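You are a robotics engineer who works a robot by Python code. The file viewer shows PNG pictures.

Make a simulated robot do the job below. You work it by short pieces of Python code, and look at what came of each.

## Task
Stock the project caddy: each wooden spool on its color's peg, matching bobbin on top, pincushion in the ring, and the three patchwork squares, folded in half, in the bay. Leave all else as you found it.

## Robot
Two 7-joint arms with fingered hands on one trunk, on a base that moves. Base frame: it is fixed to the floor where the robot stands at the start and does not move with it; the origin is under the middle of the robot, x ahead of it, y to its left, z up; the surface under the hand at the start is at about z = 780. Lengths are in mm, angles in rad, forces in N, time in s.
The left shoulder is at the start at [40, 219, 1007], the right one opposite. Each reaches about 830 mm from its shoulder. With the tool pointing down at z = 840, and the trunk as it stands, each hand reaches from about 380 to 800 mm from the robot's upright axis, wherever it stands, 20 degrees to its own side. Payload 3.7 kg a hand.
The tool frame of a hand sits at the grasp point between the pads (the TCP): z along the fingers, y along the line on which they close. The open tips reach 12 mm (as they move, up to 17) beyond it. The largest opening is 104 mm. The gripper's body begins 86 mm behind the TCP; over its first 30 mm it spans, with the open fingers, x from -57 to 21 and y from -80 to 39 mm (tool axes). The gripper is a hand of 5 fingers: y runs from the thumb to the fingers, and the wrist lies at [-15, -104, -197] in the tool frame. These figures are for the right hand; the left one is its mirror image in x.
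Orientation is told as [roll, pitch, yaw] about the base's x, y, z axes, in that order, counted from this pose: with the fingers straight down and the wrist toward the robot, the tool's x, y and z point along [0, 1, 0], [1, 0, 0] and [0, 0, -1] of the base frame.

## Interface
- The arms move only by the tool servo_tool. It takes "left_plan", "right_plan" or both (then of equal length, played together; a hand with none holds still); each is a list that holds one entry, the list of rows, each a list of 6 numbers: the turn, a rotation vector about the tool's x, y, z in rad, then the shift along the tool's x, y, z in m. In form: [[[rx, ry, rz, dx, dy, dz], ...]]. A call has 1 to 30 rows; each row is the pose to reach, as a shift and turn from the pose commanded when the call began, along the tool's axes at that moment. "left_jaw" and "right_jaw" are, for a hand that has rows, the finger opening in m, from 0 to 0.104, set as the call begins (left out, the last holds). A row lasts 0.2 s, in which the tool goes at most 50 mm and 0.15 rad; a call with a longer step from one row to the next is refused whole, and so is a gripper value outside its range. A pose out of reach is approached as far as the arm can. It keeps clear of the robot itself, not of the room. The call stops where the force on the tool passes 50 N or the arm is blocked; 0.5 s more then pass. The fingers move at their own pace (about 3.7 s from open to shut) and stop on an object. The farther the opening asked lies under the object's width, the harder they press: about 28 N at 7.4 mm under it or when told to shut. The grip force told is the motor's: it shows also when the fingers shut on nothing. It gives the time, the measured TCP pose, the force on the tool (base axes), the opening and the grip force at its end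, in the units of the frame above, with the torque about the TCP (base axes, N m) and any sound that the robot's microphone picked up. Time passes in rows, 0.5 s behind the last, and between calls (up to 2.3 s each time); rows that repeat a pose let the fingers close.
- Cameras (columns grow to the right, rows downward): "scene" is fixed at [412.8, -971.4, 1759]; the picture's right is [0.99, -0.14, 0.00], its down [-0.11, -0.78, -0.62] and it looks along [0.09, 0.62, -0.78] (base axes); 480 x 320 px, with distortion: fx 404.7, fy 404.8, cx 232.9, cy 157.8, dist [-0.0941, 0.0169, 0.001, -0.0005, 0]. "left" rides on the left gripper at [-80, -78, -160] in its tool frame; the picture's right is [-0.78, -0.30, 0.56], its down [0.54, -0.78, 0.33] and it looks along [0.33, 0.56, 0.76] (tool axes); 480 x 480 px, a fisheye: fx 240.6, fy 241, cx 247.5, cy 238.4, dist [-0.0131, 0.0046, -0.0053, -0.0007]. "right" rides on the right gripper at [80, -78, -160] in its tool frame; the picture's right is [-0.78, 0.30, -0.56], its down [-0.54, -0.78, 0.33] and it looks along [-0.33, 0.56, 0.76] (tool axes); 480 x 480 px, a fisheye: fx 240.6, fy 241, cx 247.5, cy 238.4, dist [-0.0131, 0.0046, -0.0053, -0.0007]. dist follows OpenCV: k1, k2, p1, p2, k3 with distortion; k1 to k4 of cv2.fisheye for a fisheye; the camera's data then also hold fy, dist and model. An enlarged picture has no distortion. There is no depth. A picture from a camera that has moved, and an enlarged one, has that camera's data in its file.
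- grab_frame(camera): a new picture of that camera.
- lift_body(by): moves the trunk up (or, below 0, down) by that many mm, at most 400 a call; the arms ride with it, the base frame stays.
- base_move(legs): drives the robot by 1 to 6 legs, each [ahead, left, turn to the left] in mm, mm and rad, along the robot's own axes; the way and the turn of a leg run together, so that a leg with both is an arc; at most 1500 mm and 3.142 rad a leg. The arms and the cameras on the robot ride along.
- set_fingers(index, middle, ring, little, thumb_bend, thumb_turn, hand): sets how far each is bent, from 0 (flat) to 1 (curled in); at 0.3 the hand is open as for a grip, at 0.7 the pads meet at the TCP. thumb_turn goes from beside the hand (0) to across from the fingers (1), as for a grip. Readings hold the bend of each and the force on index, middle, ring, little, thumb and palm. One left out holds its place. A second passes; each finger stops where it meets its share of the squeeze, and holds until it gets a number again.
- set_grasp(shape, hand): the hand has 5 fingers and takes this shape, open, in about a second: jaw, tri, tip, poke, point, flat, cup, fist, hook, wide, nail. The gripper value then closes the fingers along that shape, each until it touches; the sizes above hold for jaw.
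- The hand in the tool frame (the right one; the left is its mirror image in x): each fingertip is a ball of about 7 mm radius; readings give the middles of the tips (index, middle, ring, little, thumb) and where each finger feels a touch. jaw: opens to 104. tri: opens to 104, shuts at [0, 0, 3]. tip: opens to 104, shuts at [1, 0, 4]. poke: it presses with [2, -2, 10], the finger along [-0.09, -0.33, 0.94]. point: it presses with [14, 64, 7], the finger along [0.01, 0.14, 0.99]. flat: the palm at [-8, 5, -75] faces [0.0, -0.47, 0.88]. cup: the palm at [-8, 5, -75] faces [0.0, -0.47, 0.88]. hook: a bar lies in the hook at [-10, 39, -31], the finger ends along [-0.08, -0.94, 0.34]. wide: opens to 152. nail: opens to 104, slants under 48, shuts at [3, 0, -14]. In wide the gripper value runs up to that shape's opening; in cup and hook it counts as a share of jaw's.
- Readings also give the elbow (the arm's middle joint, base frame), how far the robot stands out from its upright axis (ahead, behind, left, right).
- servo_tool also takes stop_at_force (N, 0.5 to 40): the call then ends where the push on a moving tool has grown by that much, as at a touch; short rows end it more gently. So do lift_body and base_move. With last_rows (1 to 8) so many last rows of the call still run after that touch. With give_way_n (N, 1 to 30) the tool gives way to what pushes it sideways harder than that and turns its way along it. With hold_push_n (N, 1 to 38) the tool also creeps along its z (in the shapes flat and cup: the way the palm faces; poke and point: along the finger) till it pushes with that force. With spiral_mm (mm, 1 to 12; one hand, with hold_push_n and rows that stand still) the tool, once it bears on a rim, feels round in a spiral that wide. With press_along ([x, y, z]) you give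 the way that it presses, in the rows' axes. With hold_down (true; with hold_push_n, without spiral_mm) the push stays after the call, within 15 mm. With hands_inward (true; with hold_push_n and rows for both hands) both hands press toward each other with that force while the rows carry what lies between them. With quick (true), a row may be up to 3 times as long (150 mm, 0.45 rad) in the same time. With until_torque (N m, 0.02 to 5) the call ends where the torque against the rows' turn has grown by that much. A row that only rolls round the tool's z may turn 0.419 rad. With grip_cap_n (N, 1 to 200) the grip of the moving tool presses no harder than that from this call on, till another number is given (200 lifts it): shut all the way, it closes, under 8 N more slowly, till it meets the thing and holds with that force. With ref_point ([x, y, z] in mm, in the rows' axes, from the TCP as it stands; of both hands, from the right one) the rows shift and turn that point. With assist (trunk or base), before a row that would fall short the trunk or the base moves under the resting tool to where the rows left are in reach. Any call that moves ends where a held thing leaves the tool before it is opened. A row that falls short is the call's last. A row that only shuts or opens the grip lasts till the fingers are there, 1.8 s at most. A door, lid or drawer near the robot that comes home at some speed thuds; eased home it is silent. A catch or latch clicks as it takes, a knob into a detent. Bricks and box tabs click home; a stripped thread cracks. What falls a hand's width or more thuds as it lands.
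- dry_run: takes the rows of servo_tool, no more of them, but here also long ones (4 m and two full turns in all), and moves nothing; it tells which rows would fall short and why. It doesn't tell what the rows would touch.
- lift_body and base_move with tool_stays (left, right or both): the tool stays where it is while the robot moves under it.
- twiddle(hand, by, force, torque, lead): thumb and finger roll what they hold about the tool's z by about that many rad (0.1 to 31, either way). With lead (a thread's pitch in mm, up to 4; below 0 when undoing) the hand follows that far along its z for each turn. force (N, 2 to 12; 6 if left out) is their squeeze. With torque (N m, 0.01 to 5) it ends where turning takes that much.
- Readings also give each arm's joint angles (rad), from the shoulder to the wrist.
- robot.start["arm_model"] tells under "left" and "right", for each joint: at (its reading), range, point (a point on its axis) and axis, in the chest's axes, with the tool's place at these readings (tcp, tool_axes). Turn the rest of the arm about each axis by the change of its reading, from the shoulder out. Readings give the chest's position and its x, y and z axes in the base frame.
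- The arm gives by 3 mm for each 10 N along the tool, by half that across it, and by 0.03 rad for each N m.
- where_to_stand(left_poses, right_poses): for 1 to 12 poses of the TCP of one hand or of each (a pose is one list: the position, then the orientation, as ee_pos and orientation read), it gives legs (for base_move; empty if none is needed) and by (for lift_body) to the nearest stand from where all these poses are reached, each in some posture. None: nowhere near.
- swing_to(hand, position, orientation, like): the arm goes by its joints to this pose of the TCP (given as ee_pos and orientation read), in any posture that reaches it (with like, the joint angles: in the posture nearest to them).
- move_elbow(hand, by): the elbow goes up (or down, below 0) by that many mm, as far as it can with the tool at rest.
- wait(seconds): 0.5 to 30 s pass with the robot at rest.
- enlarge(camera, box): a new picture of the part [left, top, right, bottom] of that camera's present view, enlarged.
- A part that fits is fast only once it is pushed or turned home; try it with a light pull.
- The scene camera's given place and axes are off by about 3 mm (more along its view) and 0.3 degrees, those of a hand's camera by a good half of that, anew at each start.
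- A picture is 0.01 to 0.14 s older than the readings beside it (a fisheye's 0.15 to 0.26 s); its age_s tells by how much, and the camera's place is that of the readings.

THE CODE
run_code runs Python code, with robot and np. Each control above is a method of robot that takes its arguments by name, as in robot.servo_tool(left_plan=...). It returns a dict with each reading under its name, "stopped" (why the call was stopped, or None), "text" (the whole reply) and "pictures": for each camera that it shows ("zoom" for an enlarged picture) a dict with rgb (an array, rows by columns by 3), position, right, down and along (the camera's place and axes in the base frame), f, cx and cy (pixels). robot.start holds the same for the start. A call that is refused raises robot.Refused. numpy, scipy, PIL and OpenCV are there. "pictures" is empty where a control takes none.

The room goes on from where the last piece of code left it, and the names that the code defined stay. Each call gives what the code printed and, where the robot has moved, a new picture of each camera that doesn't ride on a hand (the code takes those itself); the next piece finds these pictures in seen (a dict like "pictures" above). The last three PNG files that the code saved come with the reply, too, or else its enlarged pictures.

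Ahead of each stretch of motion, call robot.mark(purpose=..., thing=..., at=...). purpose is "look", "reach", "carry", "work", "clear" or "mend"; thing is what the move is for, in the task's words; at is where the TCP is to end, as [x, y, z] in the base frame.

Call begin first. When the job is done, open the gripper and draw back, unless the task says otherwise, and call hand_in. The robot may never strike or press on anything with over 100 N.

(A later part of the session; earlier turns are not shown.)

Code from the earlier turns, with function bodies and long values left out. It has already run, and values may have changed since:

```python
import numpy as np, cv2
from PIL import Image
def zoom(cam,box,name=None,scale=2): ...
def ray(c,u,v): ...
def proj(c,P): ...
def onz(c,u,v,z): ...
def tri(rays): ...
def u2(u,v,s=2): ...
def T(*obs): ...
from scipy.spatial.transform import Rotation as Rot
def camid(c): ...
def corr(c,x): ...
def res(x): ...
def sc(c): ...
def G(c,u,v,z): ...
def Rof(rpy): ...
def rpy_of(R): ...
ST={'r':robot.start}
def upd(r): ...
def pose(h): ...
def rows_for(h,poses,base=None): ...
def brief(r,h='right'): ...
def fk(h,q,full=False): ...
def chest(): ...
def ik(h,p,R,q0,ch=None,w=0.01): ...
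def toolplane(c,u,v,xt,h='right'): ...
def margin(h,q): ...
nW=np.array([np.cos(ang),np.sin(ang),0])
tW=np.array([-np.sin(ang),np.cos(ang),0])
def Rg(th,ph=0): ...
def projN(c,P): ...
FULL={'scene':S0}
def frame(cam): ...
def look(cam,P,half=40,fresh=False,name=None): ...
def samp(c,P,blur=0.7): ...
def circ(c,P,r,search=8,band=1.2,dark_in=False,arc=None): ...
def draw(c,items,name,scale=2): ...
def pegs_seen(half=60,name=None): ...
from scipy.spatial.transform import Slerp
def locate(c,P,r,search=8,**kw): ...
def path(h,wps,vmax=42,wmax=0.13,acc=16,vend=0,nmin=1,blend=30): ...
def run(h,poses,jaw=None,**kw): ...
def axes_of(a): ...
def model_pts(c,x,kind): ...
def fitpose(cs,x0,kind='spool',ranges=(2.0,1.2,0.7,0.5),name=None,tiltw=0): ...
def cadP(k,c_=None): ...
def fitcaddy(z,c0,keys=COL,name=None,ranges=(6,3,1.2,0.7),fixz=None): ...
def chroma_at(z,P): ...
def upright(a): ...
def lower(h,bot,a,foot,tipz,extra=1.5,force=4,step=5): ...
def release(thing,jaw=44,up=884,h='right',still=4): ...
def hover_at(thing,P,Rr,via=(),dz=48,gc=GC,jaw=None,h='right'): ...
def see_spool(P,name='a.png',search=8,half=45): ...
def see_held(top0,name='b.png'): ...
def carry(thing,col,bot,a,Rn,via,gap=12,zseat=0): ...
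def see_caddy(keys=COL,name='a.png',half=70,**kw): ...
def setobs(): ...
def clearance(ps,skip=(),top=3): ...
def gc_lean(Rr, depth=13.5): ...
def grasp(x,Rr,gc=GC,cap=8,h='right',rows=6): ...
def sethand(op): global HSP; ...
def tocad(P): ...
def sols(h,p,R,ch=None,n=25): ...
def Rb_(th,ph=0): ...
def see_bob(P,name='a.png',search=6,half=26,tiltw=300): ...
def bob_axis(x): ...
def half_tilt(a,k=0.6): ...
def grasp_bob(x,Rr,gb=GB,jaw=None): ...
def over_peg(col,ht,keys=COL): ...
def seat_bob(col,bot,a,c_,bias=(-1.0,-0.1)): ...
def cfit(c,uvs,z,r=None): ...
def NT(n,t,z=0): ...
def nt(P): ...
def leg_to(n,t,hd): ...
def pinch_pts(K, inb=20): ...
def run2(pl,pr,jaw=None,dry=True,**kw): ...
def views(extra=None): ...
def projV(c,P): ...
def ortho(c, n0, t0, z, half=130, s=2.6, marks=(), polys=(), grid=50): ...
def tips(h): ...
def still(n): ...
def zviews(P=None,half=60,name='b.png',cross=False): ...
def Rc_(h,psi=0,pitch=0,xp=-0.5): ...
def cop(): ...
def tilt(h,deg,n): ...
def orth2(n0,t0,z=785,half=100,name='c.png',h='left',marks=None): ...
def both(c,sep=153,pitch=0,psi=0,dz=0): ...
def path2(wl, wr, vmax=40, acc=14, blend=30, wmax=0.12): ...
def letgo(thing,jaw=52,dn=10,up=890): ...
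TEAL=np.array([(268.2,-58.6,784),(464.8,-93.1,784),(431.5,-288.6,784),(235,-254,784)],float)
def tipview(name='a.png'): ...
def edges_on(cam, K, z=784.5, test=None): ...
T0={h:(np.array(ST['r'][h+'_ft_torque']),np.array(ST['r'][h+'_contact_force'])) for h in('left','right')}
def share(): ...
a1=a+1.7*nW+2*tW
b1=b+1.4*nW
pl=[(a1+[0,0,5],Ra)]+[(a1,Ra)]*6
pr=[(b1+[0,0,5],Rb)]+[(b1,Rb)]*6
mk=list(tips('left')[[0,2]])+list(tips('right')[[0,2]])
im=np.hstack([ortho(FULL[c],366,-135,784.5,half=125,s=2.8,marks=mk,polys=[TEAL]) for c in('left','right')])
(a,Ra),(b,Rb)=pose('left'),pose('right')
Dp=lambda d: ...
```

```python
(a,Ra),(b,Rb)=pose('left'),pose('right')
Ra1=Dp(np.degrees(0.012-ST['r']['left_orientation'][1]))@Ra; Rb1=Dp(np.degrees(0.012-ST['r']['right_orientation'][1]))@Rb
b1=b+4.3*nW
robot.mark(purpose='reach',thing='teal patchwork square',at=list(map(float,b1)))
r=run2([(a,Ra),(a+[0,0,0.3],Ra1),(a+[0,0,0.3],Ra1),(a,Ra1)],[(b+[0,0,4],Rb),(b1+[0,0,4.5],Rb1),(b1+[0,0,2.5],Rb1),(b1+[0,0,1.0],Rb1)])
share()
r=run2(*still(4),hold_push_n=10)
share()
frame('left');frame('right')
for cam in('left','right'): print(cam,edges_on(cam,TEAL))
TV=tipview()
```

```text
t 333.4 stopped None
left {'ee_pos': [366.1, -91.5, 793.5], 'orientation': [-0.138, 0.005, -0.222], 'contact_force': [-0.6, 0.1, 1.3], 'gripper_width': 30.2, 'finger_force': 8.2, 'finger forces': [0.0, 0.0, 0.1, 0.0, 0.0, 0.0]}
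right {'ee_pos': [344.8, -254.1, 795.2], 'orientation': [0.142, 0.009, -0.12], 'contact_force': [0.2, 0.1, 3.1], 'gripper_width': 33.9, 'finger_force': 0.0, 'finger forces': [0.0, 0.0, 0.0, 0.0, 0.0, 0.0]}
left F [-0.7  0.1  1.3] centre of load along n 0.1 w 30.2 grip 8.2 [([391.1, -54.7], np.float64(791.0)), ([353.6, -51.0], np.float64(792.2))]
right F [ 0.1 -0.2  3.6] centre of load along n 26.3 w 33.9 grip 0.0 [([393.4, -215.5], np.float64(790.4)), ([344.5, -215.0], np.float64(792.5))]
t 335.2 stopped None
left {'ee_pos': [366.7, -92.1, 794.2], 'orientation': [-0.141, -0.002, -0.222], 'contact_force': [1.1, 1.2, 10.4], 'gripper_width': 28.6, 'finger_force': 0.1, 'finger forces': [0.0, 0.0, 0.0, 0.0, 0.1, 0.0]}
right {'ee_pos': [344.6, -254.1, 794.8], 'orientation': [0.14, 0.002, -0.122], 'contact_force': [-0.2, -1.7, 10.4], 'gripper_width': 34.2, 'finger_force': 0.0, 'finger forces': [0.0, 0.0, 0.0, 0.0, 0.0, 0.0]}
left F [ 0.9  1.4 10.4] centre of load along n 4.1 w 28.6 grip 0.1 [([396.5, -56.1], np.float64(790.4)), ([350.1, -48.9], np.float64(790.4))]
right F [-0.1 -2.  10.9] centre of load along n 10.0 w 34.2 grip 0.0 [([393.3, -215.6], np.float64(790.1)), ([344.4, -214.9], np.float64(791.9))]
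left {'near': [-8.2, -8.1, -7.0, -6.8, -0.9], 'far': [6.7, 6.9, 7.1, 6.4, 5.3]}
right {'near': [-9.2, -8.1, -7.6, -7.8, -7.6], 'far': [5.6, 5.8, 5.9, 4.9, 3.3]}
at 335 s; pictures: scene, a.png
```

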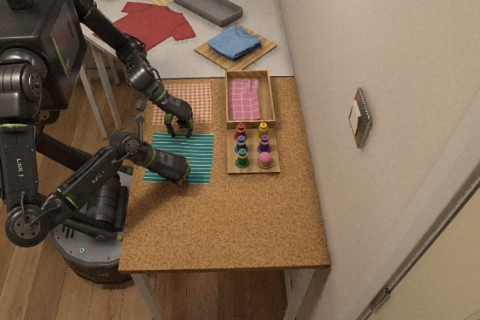

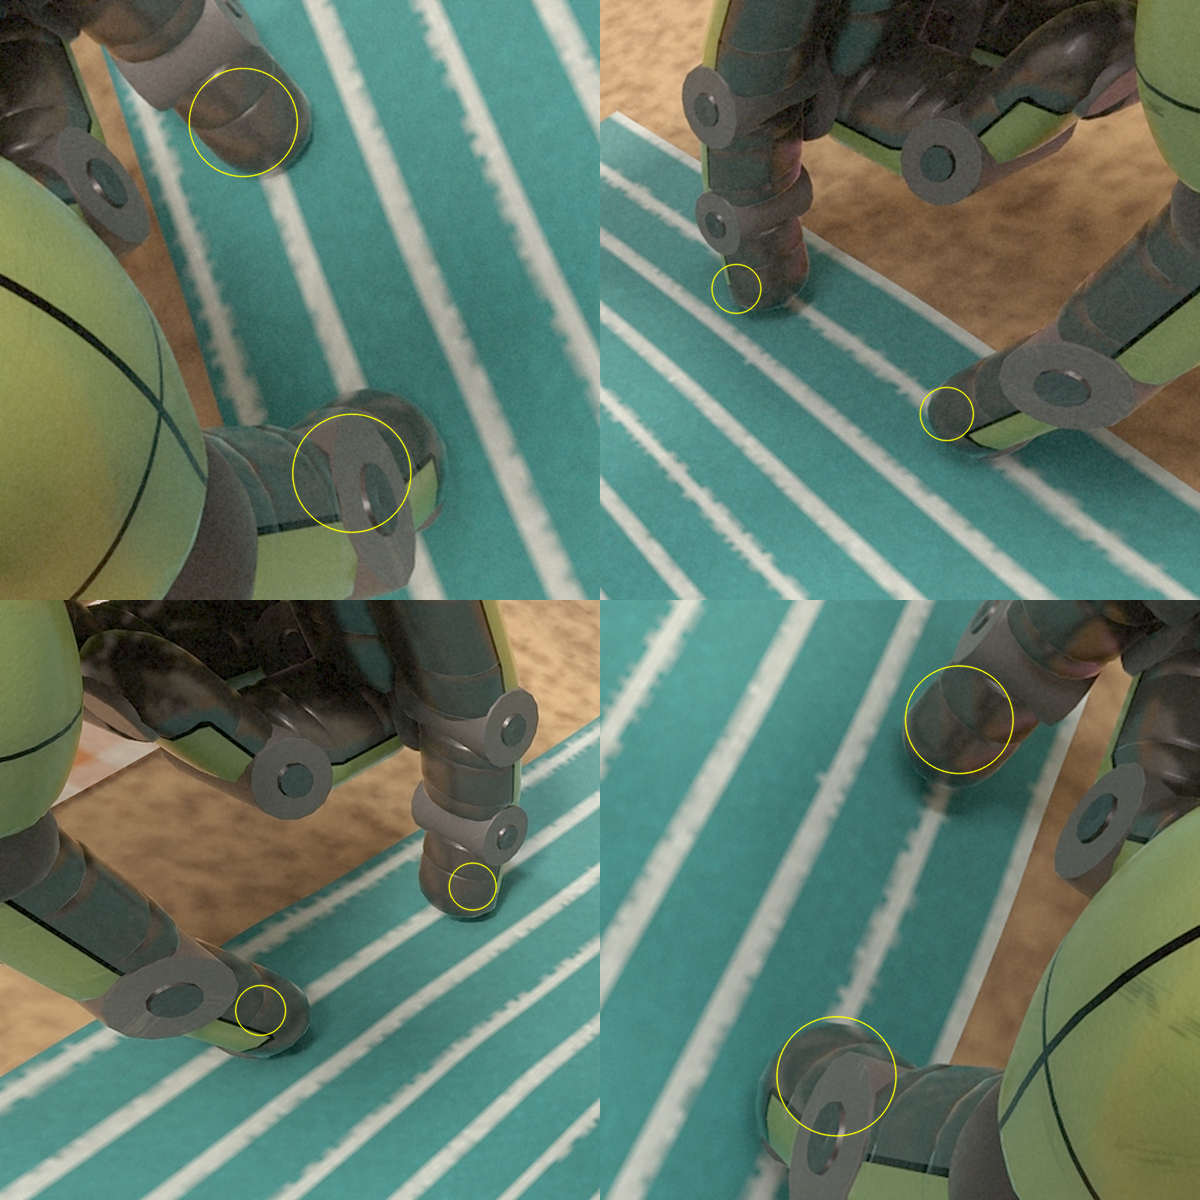

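```python
a,Ra=pose('left'); a1=a+5.6*nW
robot.mark(purpose='reach',thing='teal patchwork square',at=list(map(float,a1)))
r=run('left',[(a+[0,0,7],Ra),(a1+[0,0,8],Ra),(a1+[0,0,5.5],Ra)])
share()
a,Ra=pose('left')
r=run('left',[(np.r_[a[:2],792.0],Ra)]*4,jaw=34,hold_push_n=10)
share()
frame('left');frame('right')
for cam in('left','right'): print(cam,edges_on(cam,TEAL))
TV=tipview()
```

```text
t 336.3 stopped None
left {'ee_pos': [371.4, -92.5, 794.7], 'orientation': [-0.137, 0.005, -0.222], 'contact_force': [0.9, -0.2, 1.5], 'gripper_width': 29.1, 'finger_force': 0.1, 'finger forces': [0.0, 0.0, 0.0, 0.0, 0.1, 0.1]}
left F [ 0.8 -0.   1.5] centre of load along n 20.6 w 29.1 grip 0.1 [([403.2, -55.4], np.float64(790.8)), ([355.5, -49.9], np.float64(792.1))]
right F [ 0.  -1.1 10.6] centre of load along n 5.3 w 35.0 grip 0.1 [([393.6, -215.6], np.float64(790.0)), ([344.7, -215.0], np.float64(791.9))]
t 337.6 stopped None
left {'ee_pos': [371.5, -93.0, 792.8], 'orientation': [-0.139, 0.003, -0.222], 'contact_force': [0.4, 0.3, 6.5], 'gripper_width': 28.0, 'finger_force': 2.8, 'finger forces': [0.1, 0.0, 0.0, 0.0, 0.1, 0.0]}
left F [0.3 0.4 6.5] centre of load along n -2.1 w 28.0 grip 2.8 [([395.5, -56.5], np.float64(790.4)), ([363.2, -52.3], np.float64(791.0))]
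right F [ 0.2 -1.4 11.3] centre of load along n 0.6 w 35.0 grip 0.1 [([393.5, -215.3], np.float64(790.1)), ([344.6, -214.8], np.float64(791.9))]
left {'near': [-0.5, 8.1, -8.7, -8.4, -0.3], 'far': [0.2, 2.9, 5.4, 5.6, 5.4]}
right {'near': [4.0, 6.5, -4.4, -9.4, -8.2], 'far': [-1.4, 1.5, 4.0, 4.0, 3.6]}
at 338 s; pictures: scene, a.png
```

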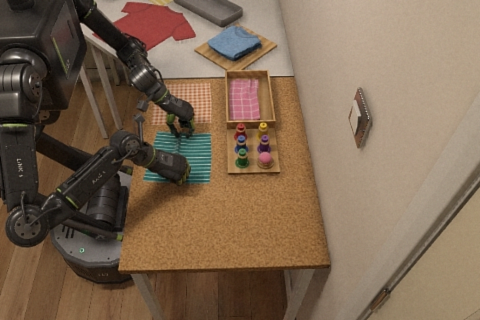

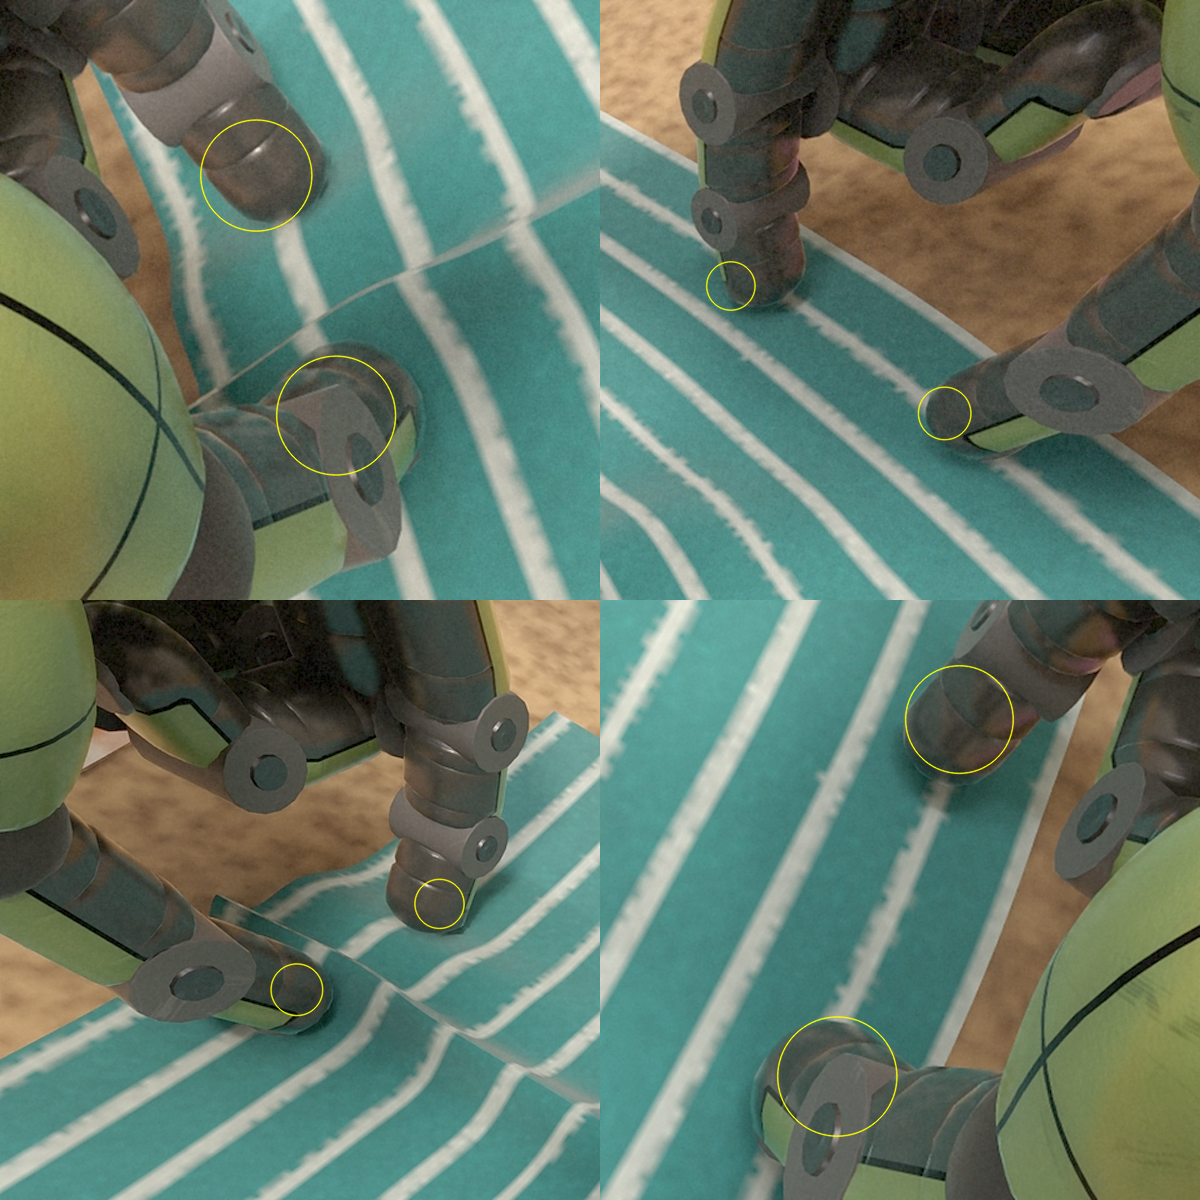

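```python
frame('left');frame('right')
mk=list(tips('left')[[0,2]])+list(tips('right')[[0,2]])
im=np.hstack([ortho(FULL[c],366,-135,784.5,half=125,s=2.8,marks=mk,polys=[TEAL]) for c in('left','right')]); Image.fromarray(im).save('c.png')
z=look('scene',NT(370,-85,790),half=36,name='b.png'); z=look('right',NT(375,-75,790),half=50,name='a.png')
```

```text
at 338 s; pictures: c.png, b.png, a.png
```

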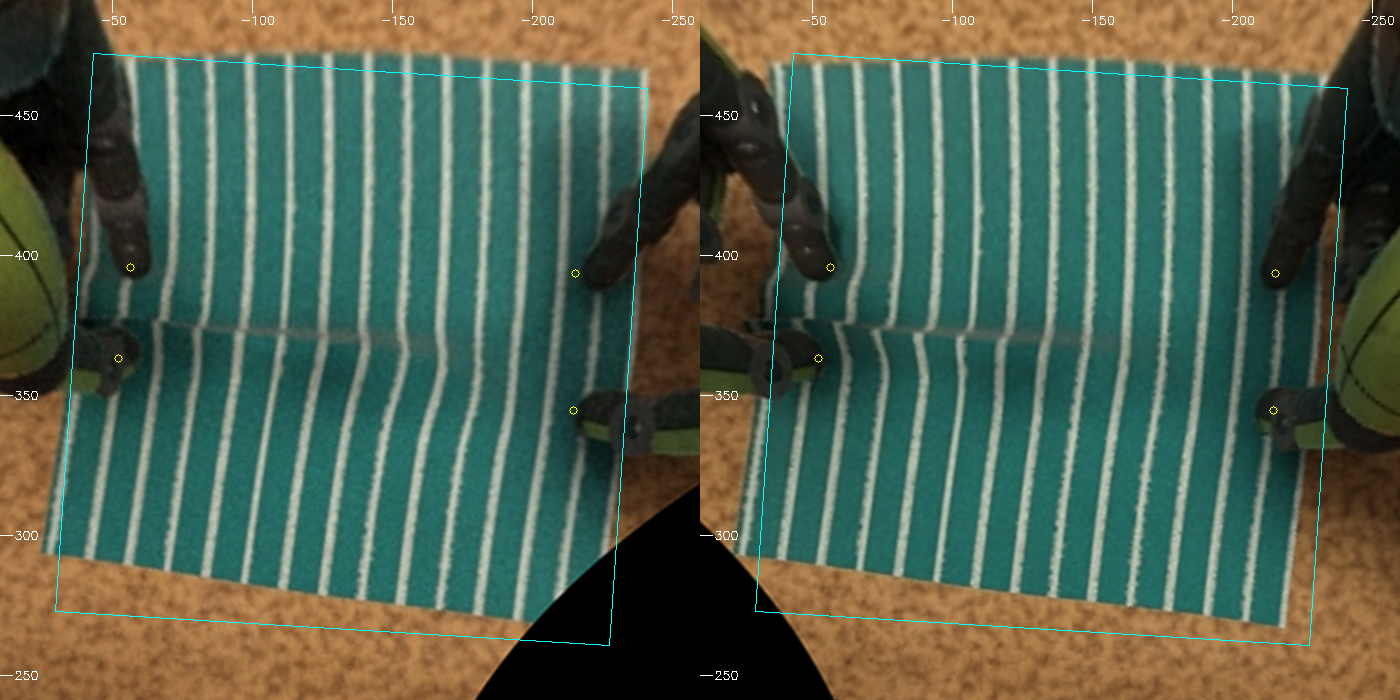

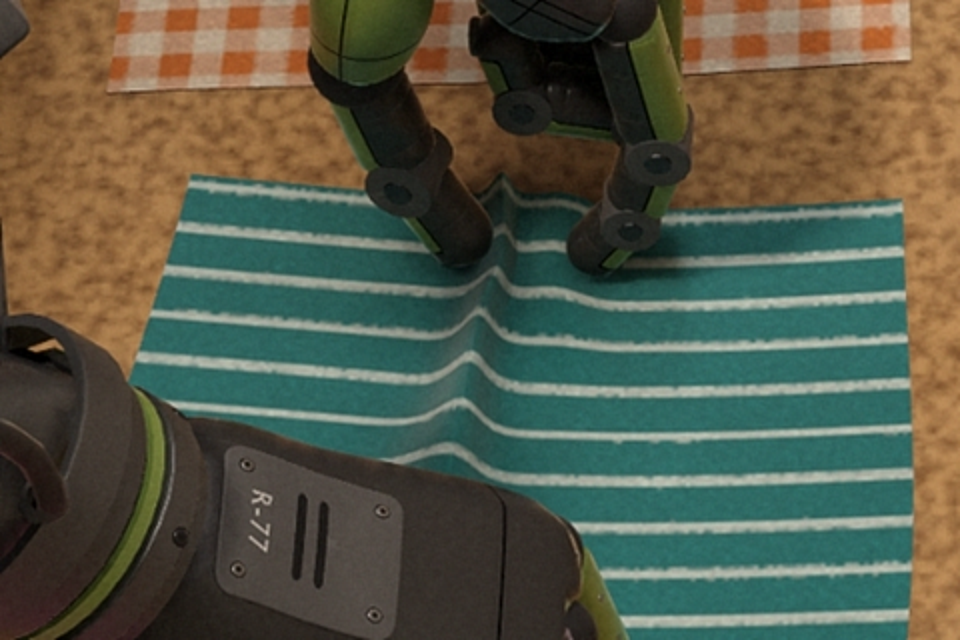

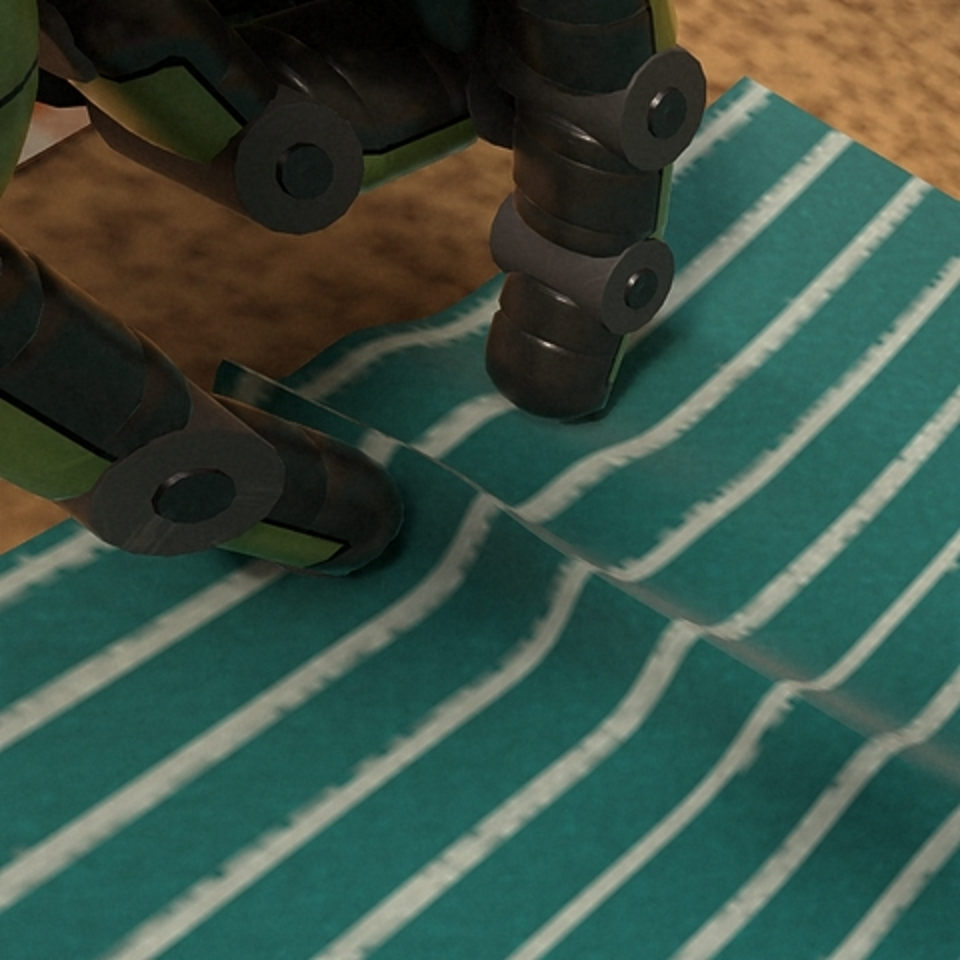

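```python
a,Ra=pose('left')
robot.mark(purpose='mend',thing='teal patchwork square',at=list(map(float,a+[0,0,2])))
r=run('left',[(a+[0,0,dz],Ra) for dz in(1.2,2.2,2.8,2.8,2.8,2.8)],jaw=46)
share()
frame('left');frame('right')
for cam in('left','right'): print(cam,edges_on(cam,TEAL))
mk=list(tips('left')[[0,2]])+list(tips('right')[[0,2]])
im=np.hstack([ortho(FULL[c],376,-135,784.5,half=125,s=2.8,marks=mk,polys=[TEAL]) for c in('left','right')]); Image.fromarray(im).save('c.png')
z=look('scene',NT(370,-85,790),half=36,name='b.png')
```

```text
t 339.5 stopped None
left {'ee_pos': [371.0, -92.2, 791.6], 'orientation': [-0.138, 0.007, -0.222], 'contact_force': [-0.6, 0.4, 1.3], 'gripper_width': 30.2, 'finger_force': 0.2, 'finger forces': [0.1, 0.1, 0.0, 0.0, 0.1, 0.0]}
left F [-0.7  0.4  1.3] centre of load along n 11.2 w 30.2 grip 0.2 [([389.6, -55.6], np.float64(790.9)), ([364.6, -51.7], np.float64(791.9))]
right F [ 0.3 -1.7 10.8] centre of load along n -0.6 w 34.2 grip 0.1 [([393.7, -215.7], np.float64(790.2)), ([344.8, -214.9], np.float64(792.1))]
left {'near': [2.4, -8.4, -9.4, -8.1, -0.2], 'far': [0.1, 3.1, 6.0, 5.5, 5.9]}
right {'near': [4.3, 6.5, -2.6, -10.0, -8.2], 'far': [0.8, 4.2, 8.1, 6.8, 4.4]}
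at 340 s; pictures: scene, c.png, b.png
```

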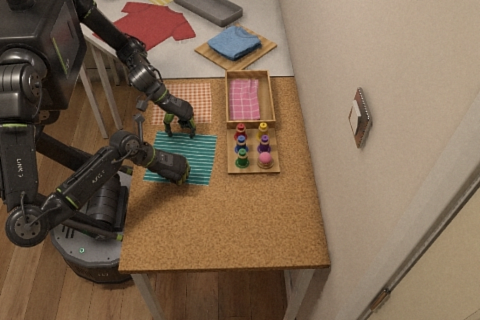

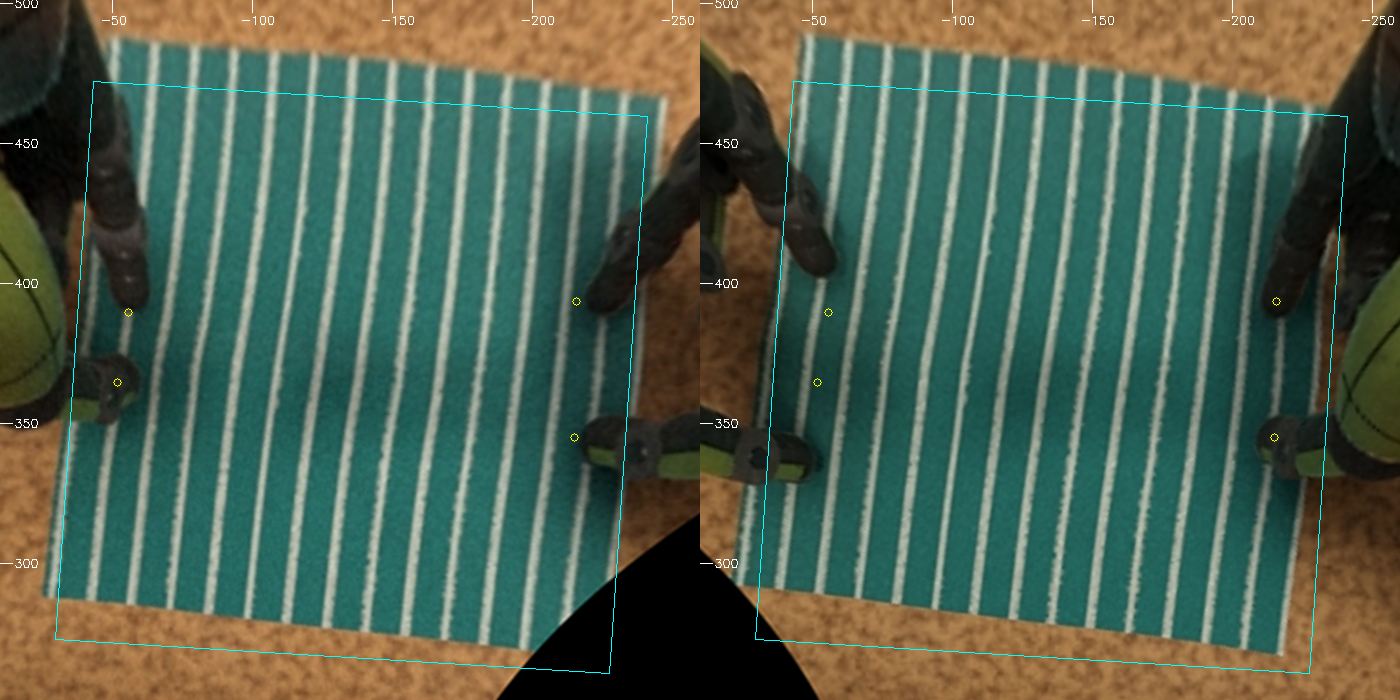

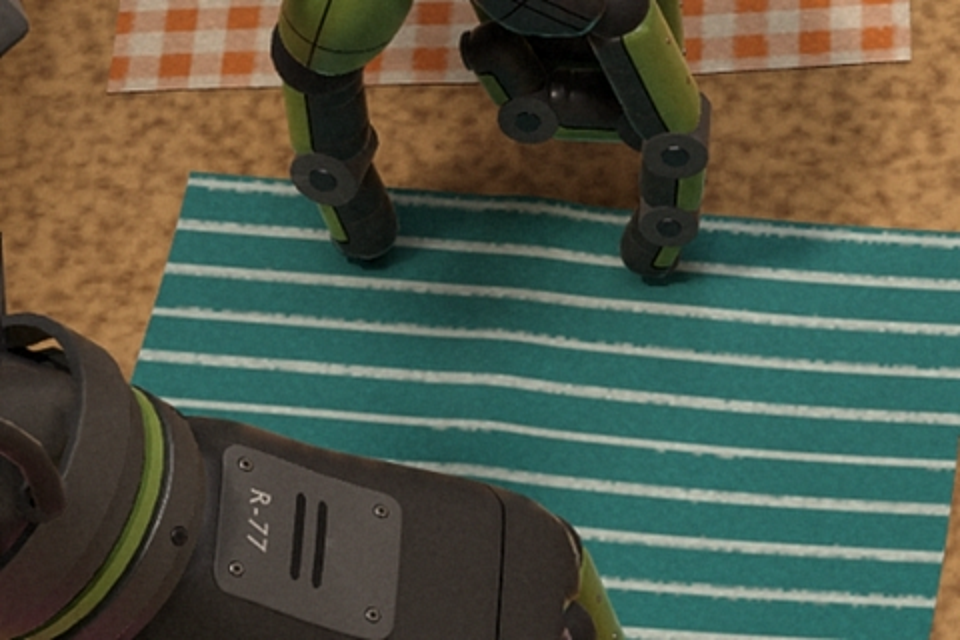

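```python
r=upd(robot.wait(seconds=0.5)); brief(r,['left','right']); share()
frame('left');frame('right')
TEAL2=np.array([NT(291,-24,784),NT(488.5,-48,784),NT(464,-246,784),NT(267,-221,784)])
for cam in('left','right'): print(cam,edges_on(cam,TEAL2))
mk=list(tips('left')[[0,2]])+list(tips('right')[[0,2]])
im=np.hstack([ortho(FULL[c],376,-135,784.5,half=125,s=2.8,marks=mk,polys=[TEAL2]) for c in('left','right')]); Image.fromarray(im).save('c.png')
```

```text
t 340.8 stopped None
left {'ee_pos': [370.1, -92.8, 794.2], 'orientation': [-0.139, 0.0, -0.223], 'contact_force': [-1.7, 0.2, 4.4], 'gripper_width': 49.0, 'finger_force': 0.0, 'finger forces': [0.1, 0.0, 0.0, 0.1, 0.0, 0.0]}
right {'ee_pos': [344.6, -253.9, 794.8], 'orientation': [0.141, 0.0, -0.122], 'contact_force': [0.3, -1.2, 10.3], 'gripper_width': 34.7, 'finger_force': 0.1, 'finger forces': [0.1, 0.0, 0.1, 0.0, 0.0, 0.1]}
left F [-1.8  0.1  4.4] centre of load along n 25.6 w 49.0 grip 0.0 [([409.6, -57.2], np.float64(790.0)), ([346.1, -49.7], np.float64(791.2))]
right F [ 0.4 -1.5 10.8] centre of load along n 5.0 w 34.7 grip 0.1 [([393.2, -215.4], np.float64(790.2)), ([344.3, -214.7], np.float64(791.9))]
left {'near': [-4.9, -4.0, -2.2, -1.5, -0.1], 'far': [3.3, 3.2, 3.4, 2.0, 0.3]}
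right {'near': [-4.1, -3.4, -2.3, -2.0, -0.8], 'far': [0.9, 0.9, 1.0, -0.8, -2.8]}
at 341 s; pictures: scene, c.png
```

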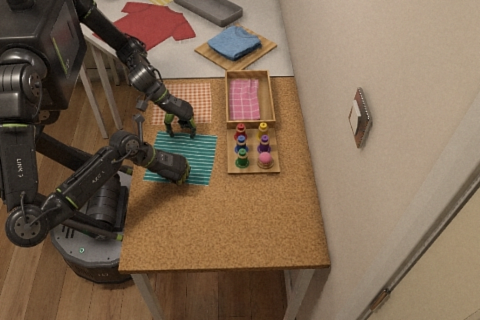

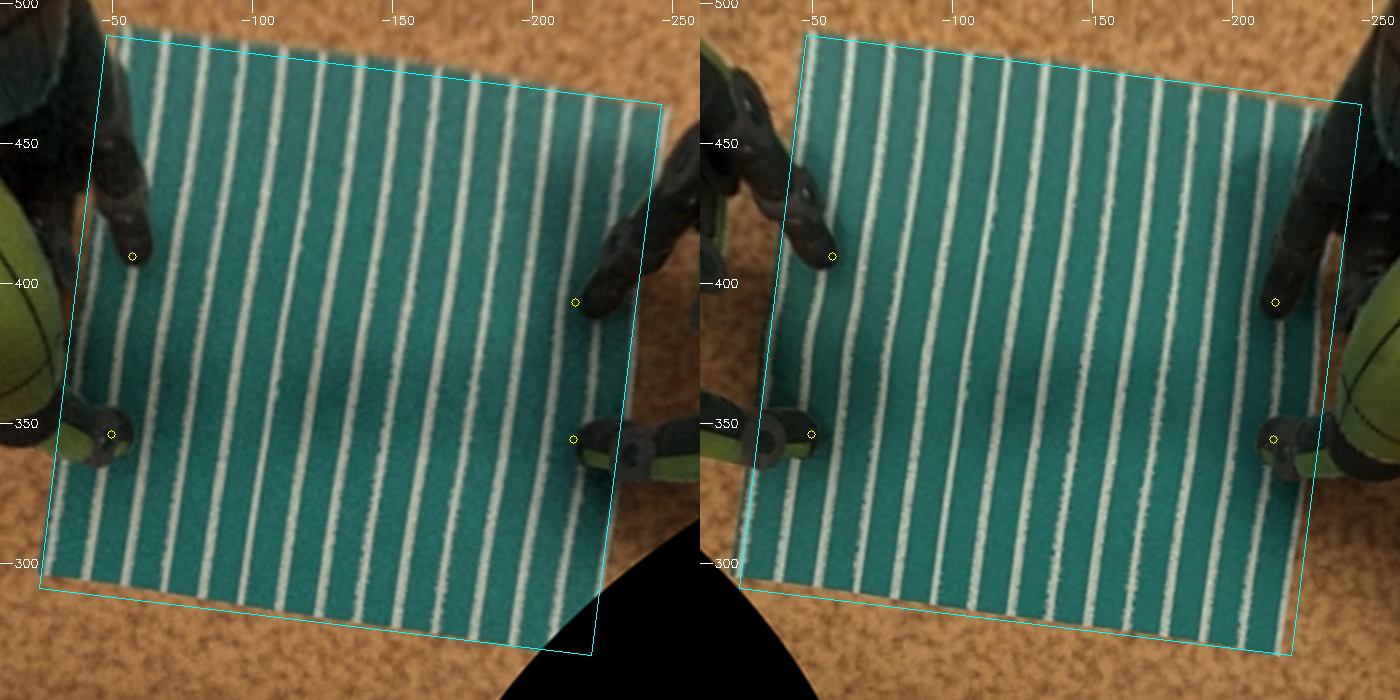

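```python
(a,Ra),(b,Rb)=pose('left'),pose('right')
Z=lambda d: Rot.from_rotvec([0,0,np.radians(d)]).as_matrix()
a1=NT(391.9,-54,a[2]); b1=NT(369.6,-215,b[2]); Ra1=Z(-2)@Ra; Rb1=Z(-3)@Rb
robot.mark(purpose='reach',thing='teal patchwork square',at=list(map(float,b1)))
sa=Slerp([0,1],Rot.from_matrix([Ra,Ra1])); sb=Slerp([0,1],Rot.from_matrix([Rb,Rb1]))
pl=[(a+(a1-a)*e+[0,0,dz+1.3],sa(e).as_matrix()) for e,dz in[(0,7),(.35,9),(.8,8),(1,6),(1,5),(1,5)]]
pr=[(b+(b1-b)*e+[0,0,dz+3],sb(e).as_matrix()) for e,dz in[(0,7),(.35,9),(.8,8),(1,6),(1,5),(1,5)]]
r=run2(pl,pr,jaw=20)
T0={h:(np.array(ST['r'][h+'_ft_torque']),np.array(ST['r'][h+'_contact_force'])) for h in('left','right')}
share()
frame('left');frame('right')
for cam in('left','right'): print(cam,edges_on(cam,TEAL2))
mk=list(tips('left')[[0,2]])+list(tips('right')[[0,2]])
im=np.hstack([ortho(FULL[c],376,-135,784.5,half=125,s=2.8,marks=mk,polys=[TEAL2]) for c in('left','right')]); Image.fromarray(im).save('c.png')
TV=tipview()
```

```text
t 342.5 stopped None
left {'ee_pos': [385.9, -95.3, 797.5], 'orientation': [-0.139, 0.009, -0.258], 'contact_force': [0.2, -0.3, -0.3], 'gripper_width': 46.5, 'finger_force': 0.1, 'finger forces': [0.1, 0.0, 0.0, 0.1, 0.0, 0.0]}
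right {'ee_pos': [344.8, -252.4, 797.1], 'orientation': [0.143, 0.014, -0.166], 'contact_force': [0.2, 0.4, -0.5], 'gripper_width': 20.2, 'finger_force': 0.1, 'finger forces': [0.1, 0.0, 0.0, 0.0, 0.0, 0.1]}
left F [0. 0. 0.] centre of load along n 0.0 w 46.5 grip 0.1 [([424.2, -58.4], np.float64(793.1)), ([363.5, -49.4], np.float64(795.1))]
right F [0. 0. 0.] centre of load along n 0.0 w 20.2 grip 0.1 [([385.5, -215.3], np.float64(792.8)), ([352.1, -212.6], np.float64(793.9))]
left {'near': [-5.5, -4.3, -2.4, -1.5, -1.0], 'far': [4.7, 4.3, 4.1, 2.1, 0.1]}
right {'near': [-5.0, -4.1, -2.9, -2.4, -1.0], 'far': [2.6, 2.4, 2.1, -0.2, -2.5]}
at 346 s; pictures: scene, c.png, a.png
```

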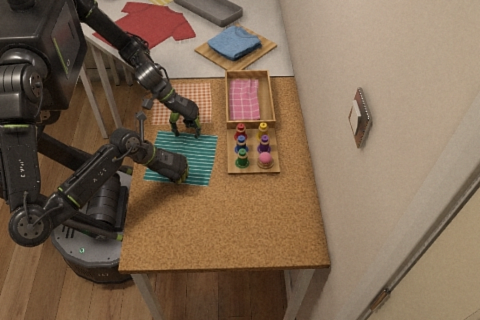

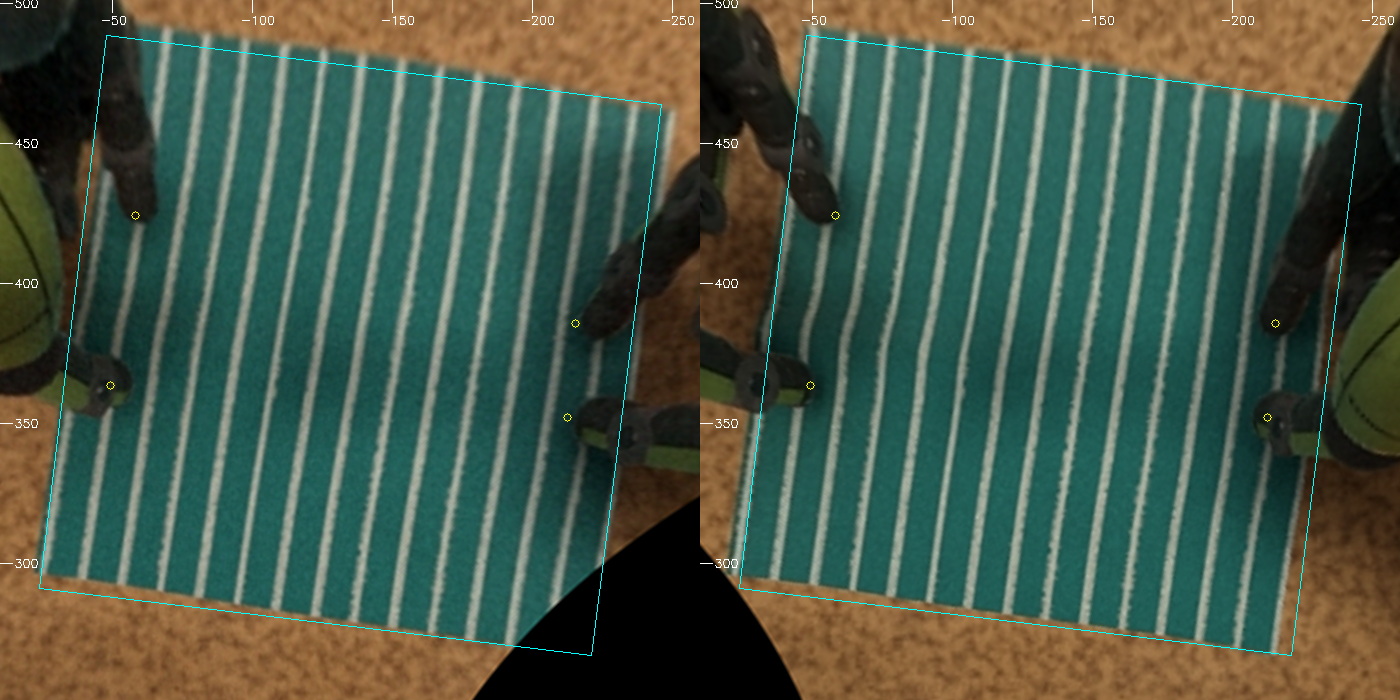

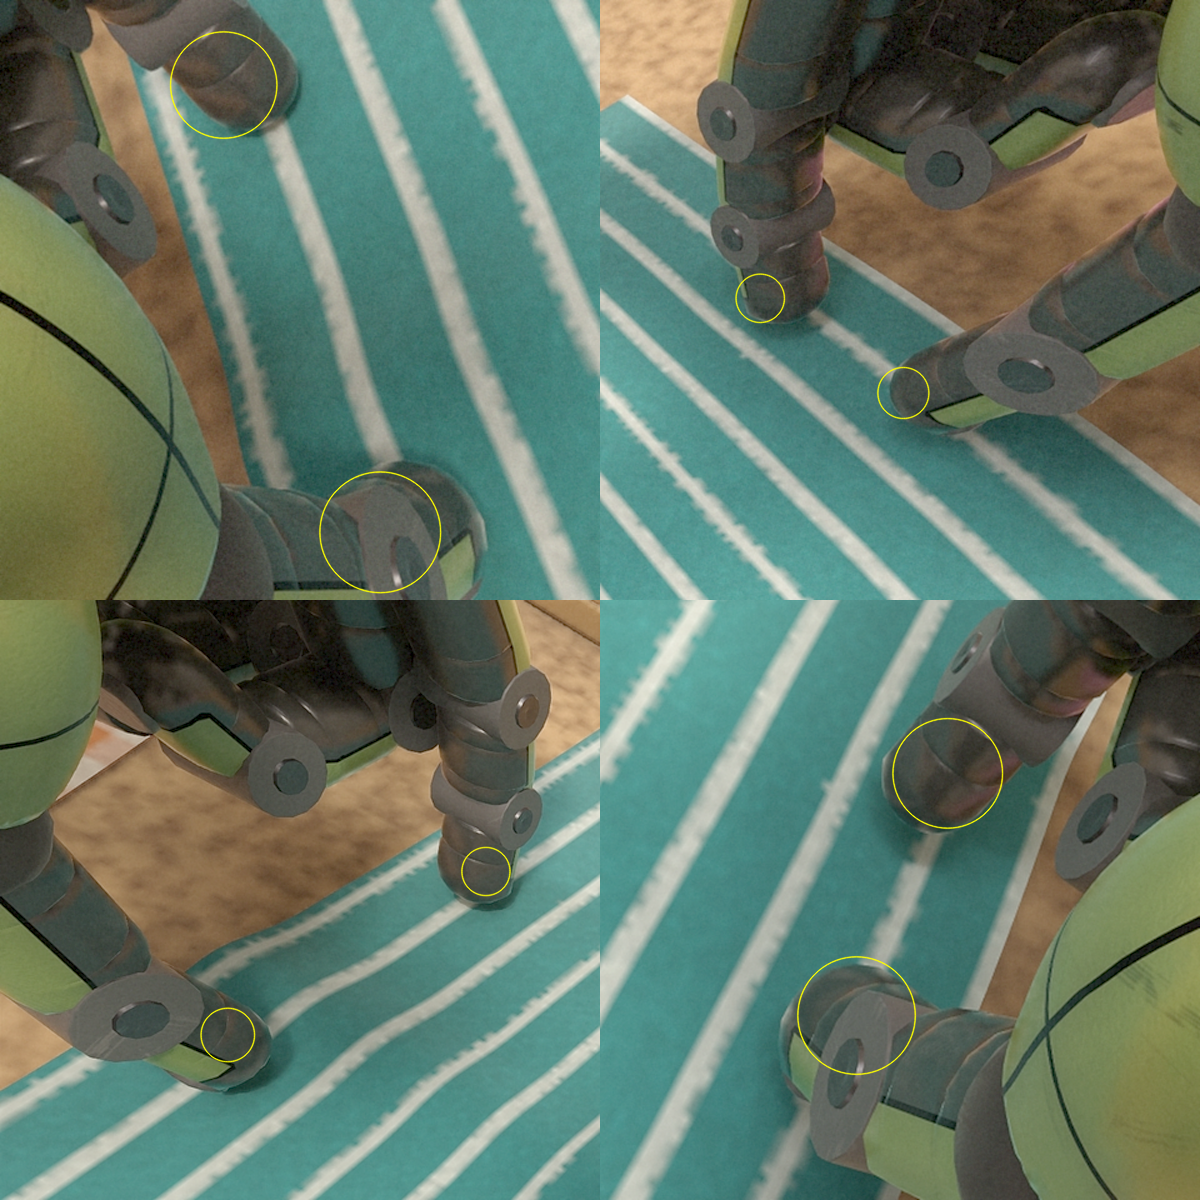

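```python
(a,Ra),(b,Rb)=pose('left'),pose('right')
a1=a-0.9*nW; b1=b+1.0*nW
r=run2([(a1+[0,0,dz],Ra) for dz in(0,0,0,-0.5)],[(b1+[0,0,dz],Rb) for dz in(0,0,0,-0.3)],jaw=19)
share()
assert ST['r']['left_gripper_width']<24
(a,Ra),(b,Rb)=pose('left'),pose('right')
r=run2([(np.r_[a[:2],792.3],Ra)]*3,[(np.r_[b[:2],792.3],Rb)]*3,jaw=23,hold_push_n=10)
share()
frame('left');frame('right')
for cam in('left','right'): print(cam,edges_on(cam,TEAL2))
mk=list(tips('left')[[0,2]])+list(tips('right')[[0,2]])
im=np.hstack([ortho(FULL[c],376,-135,784.5,half=125,s=2.8,marks=mk,polys=[TEAL2]) for c in('left','right')]); Image.fromarray(im).save('c.png')
TV=tipview()
```

```text
t 349.7 stopped None
left {'ee_pos': [384.2, -94.8, 797.1], 'orientation': [-0.139, 0.009, -0.258], 'contact_force': [-0.1, -0.3, -0.3], 'gripper_width': 19.9, 'finger_force': 0.1, 'finger forces': [0.0, 0.0, 0.0, 0.1, 0.0, 0.0]}
right {'ee_pos': [345.7, -252.3, 796.9], 'orientation': [0.143, 0.014, -0.166], 'contact_force': [0.3, 0.3, -0.6], 'gripper_width': 20.4, 'finger_force': 0.0, 'finger forces': [0.0, 0.1, 0.0, 0.0, 0.0, 0.0]}
left F [-0.3 -0.   0. ] centre of load along n 86.1 w 19.9 grip 0.1 [([404.6, -57.0], np.float64(793.9)), ([377.5, -52.8], np.float64(795.4))]
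right F [ 0.1 -0.1 -0.1] centre of load along n -26.6 w 20.4 grip 0.0 [([386.4, -215.1], np.float64(792.6)), ([353.0, -212.4], np.float64(793.7))]
t 350.8 stopped None
left {'ee_pos': [384.7, -95.9, 794.2], 'orientation': [-0.143, -0.002, -0.258], 'contact_force': [1.7, 1.0, 11.7], 'gripper_width': 21.8, 'finger_force': 0.1, 'finger forces': [0.1, 0.0, 0.0, 0.0, 0.1, 0.1]}
right {'ee_pos': [345.7, -252.0, 794.4], 'orientation': [0.145, 0.002, -0.166], 'contact_force': [-0.4, -1.5, 13.7], 'gripper_width': 23.0, 'finger_force': 0.1, 'finger forces': [0.0, 0.0, 0.1, 0.0, 1.9, 0.0]}
   > right_touch: [-, -, -, -, [-5.7, -20.1, 11.7]]
left F [ 1.4  1.5 12. ] centre of load along n 3.6 w 21.8 grip 0.1 [([409.9, -57.0], np.float64(790.2)), ([374.9, -52.9], np.float64(792.1))]
right F [-0.4 -2.  14.2] centre of load along n -3.8 w 23.0 grip 0.1 [([386.4, -214.8], np.float64(790.3)), ([352.0, -212.9], np.float64(791.4))]
left {'near': [-5.4, -4.3, -2.5, -1.6, -0.8], 'far': [5.2, 5.0, 4.7, 3.0, 1.0]}
right {'near': [-4.5, -3.6, -2.5, -2.0, -0.6], 'far': [2.4, 2.2, 2.0, -0.4, -2.7]}
at 351 s; pictures: scene, c.png, a.png
```

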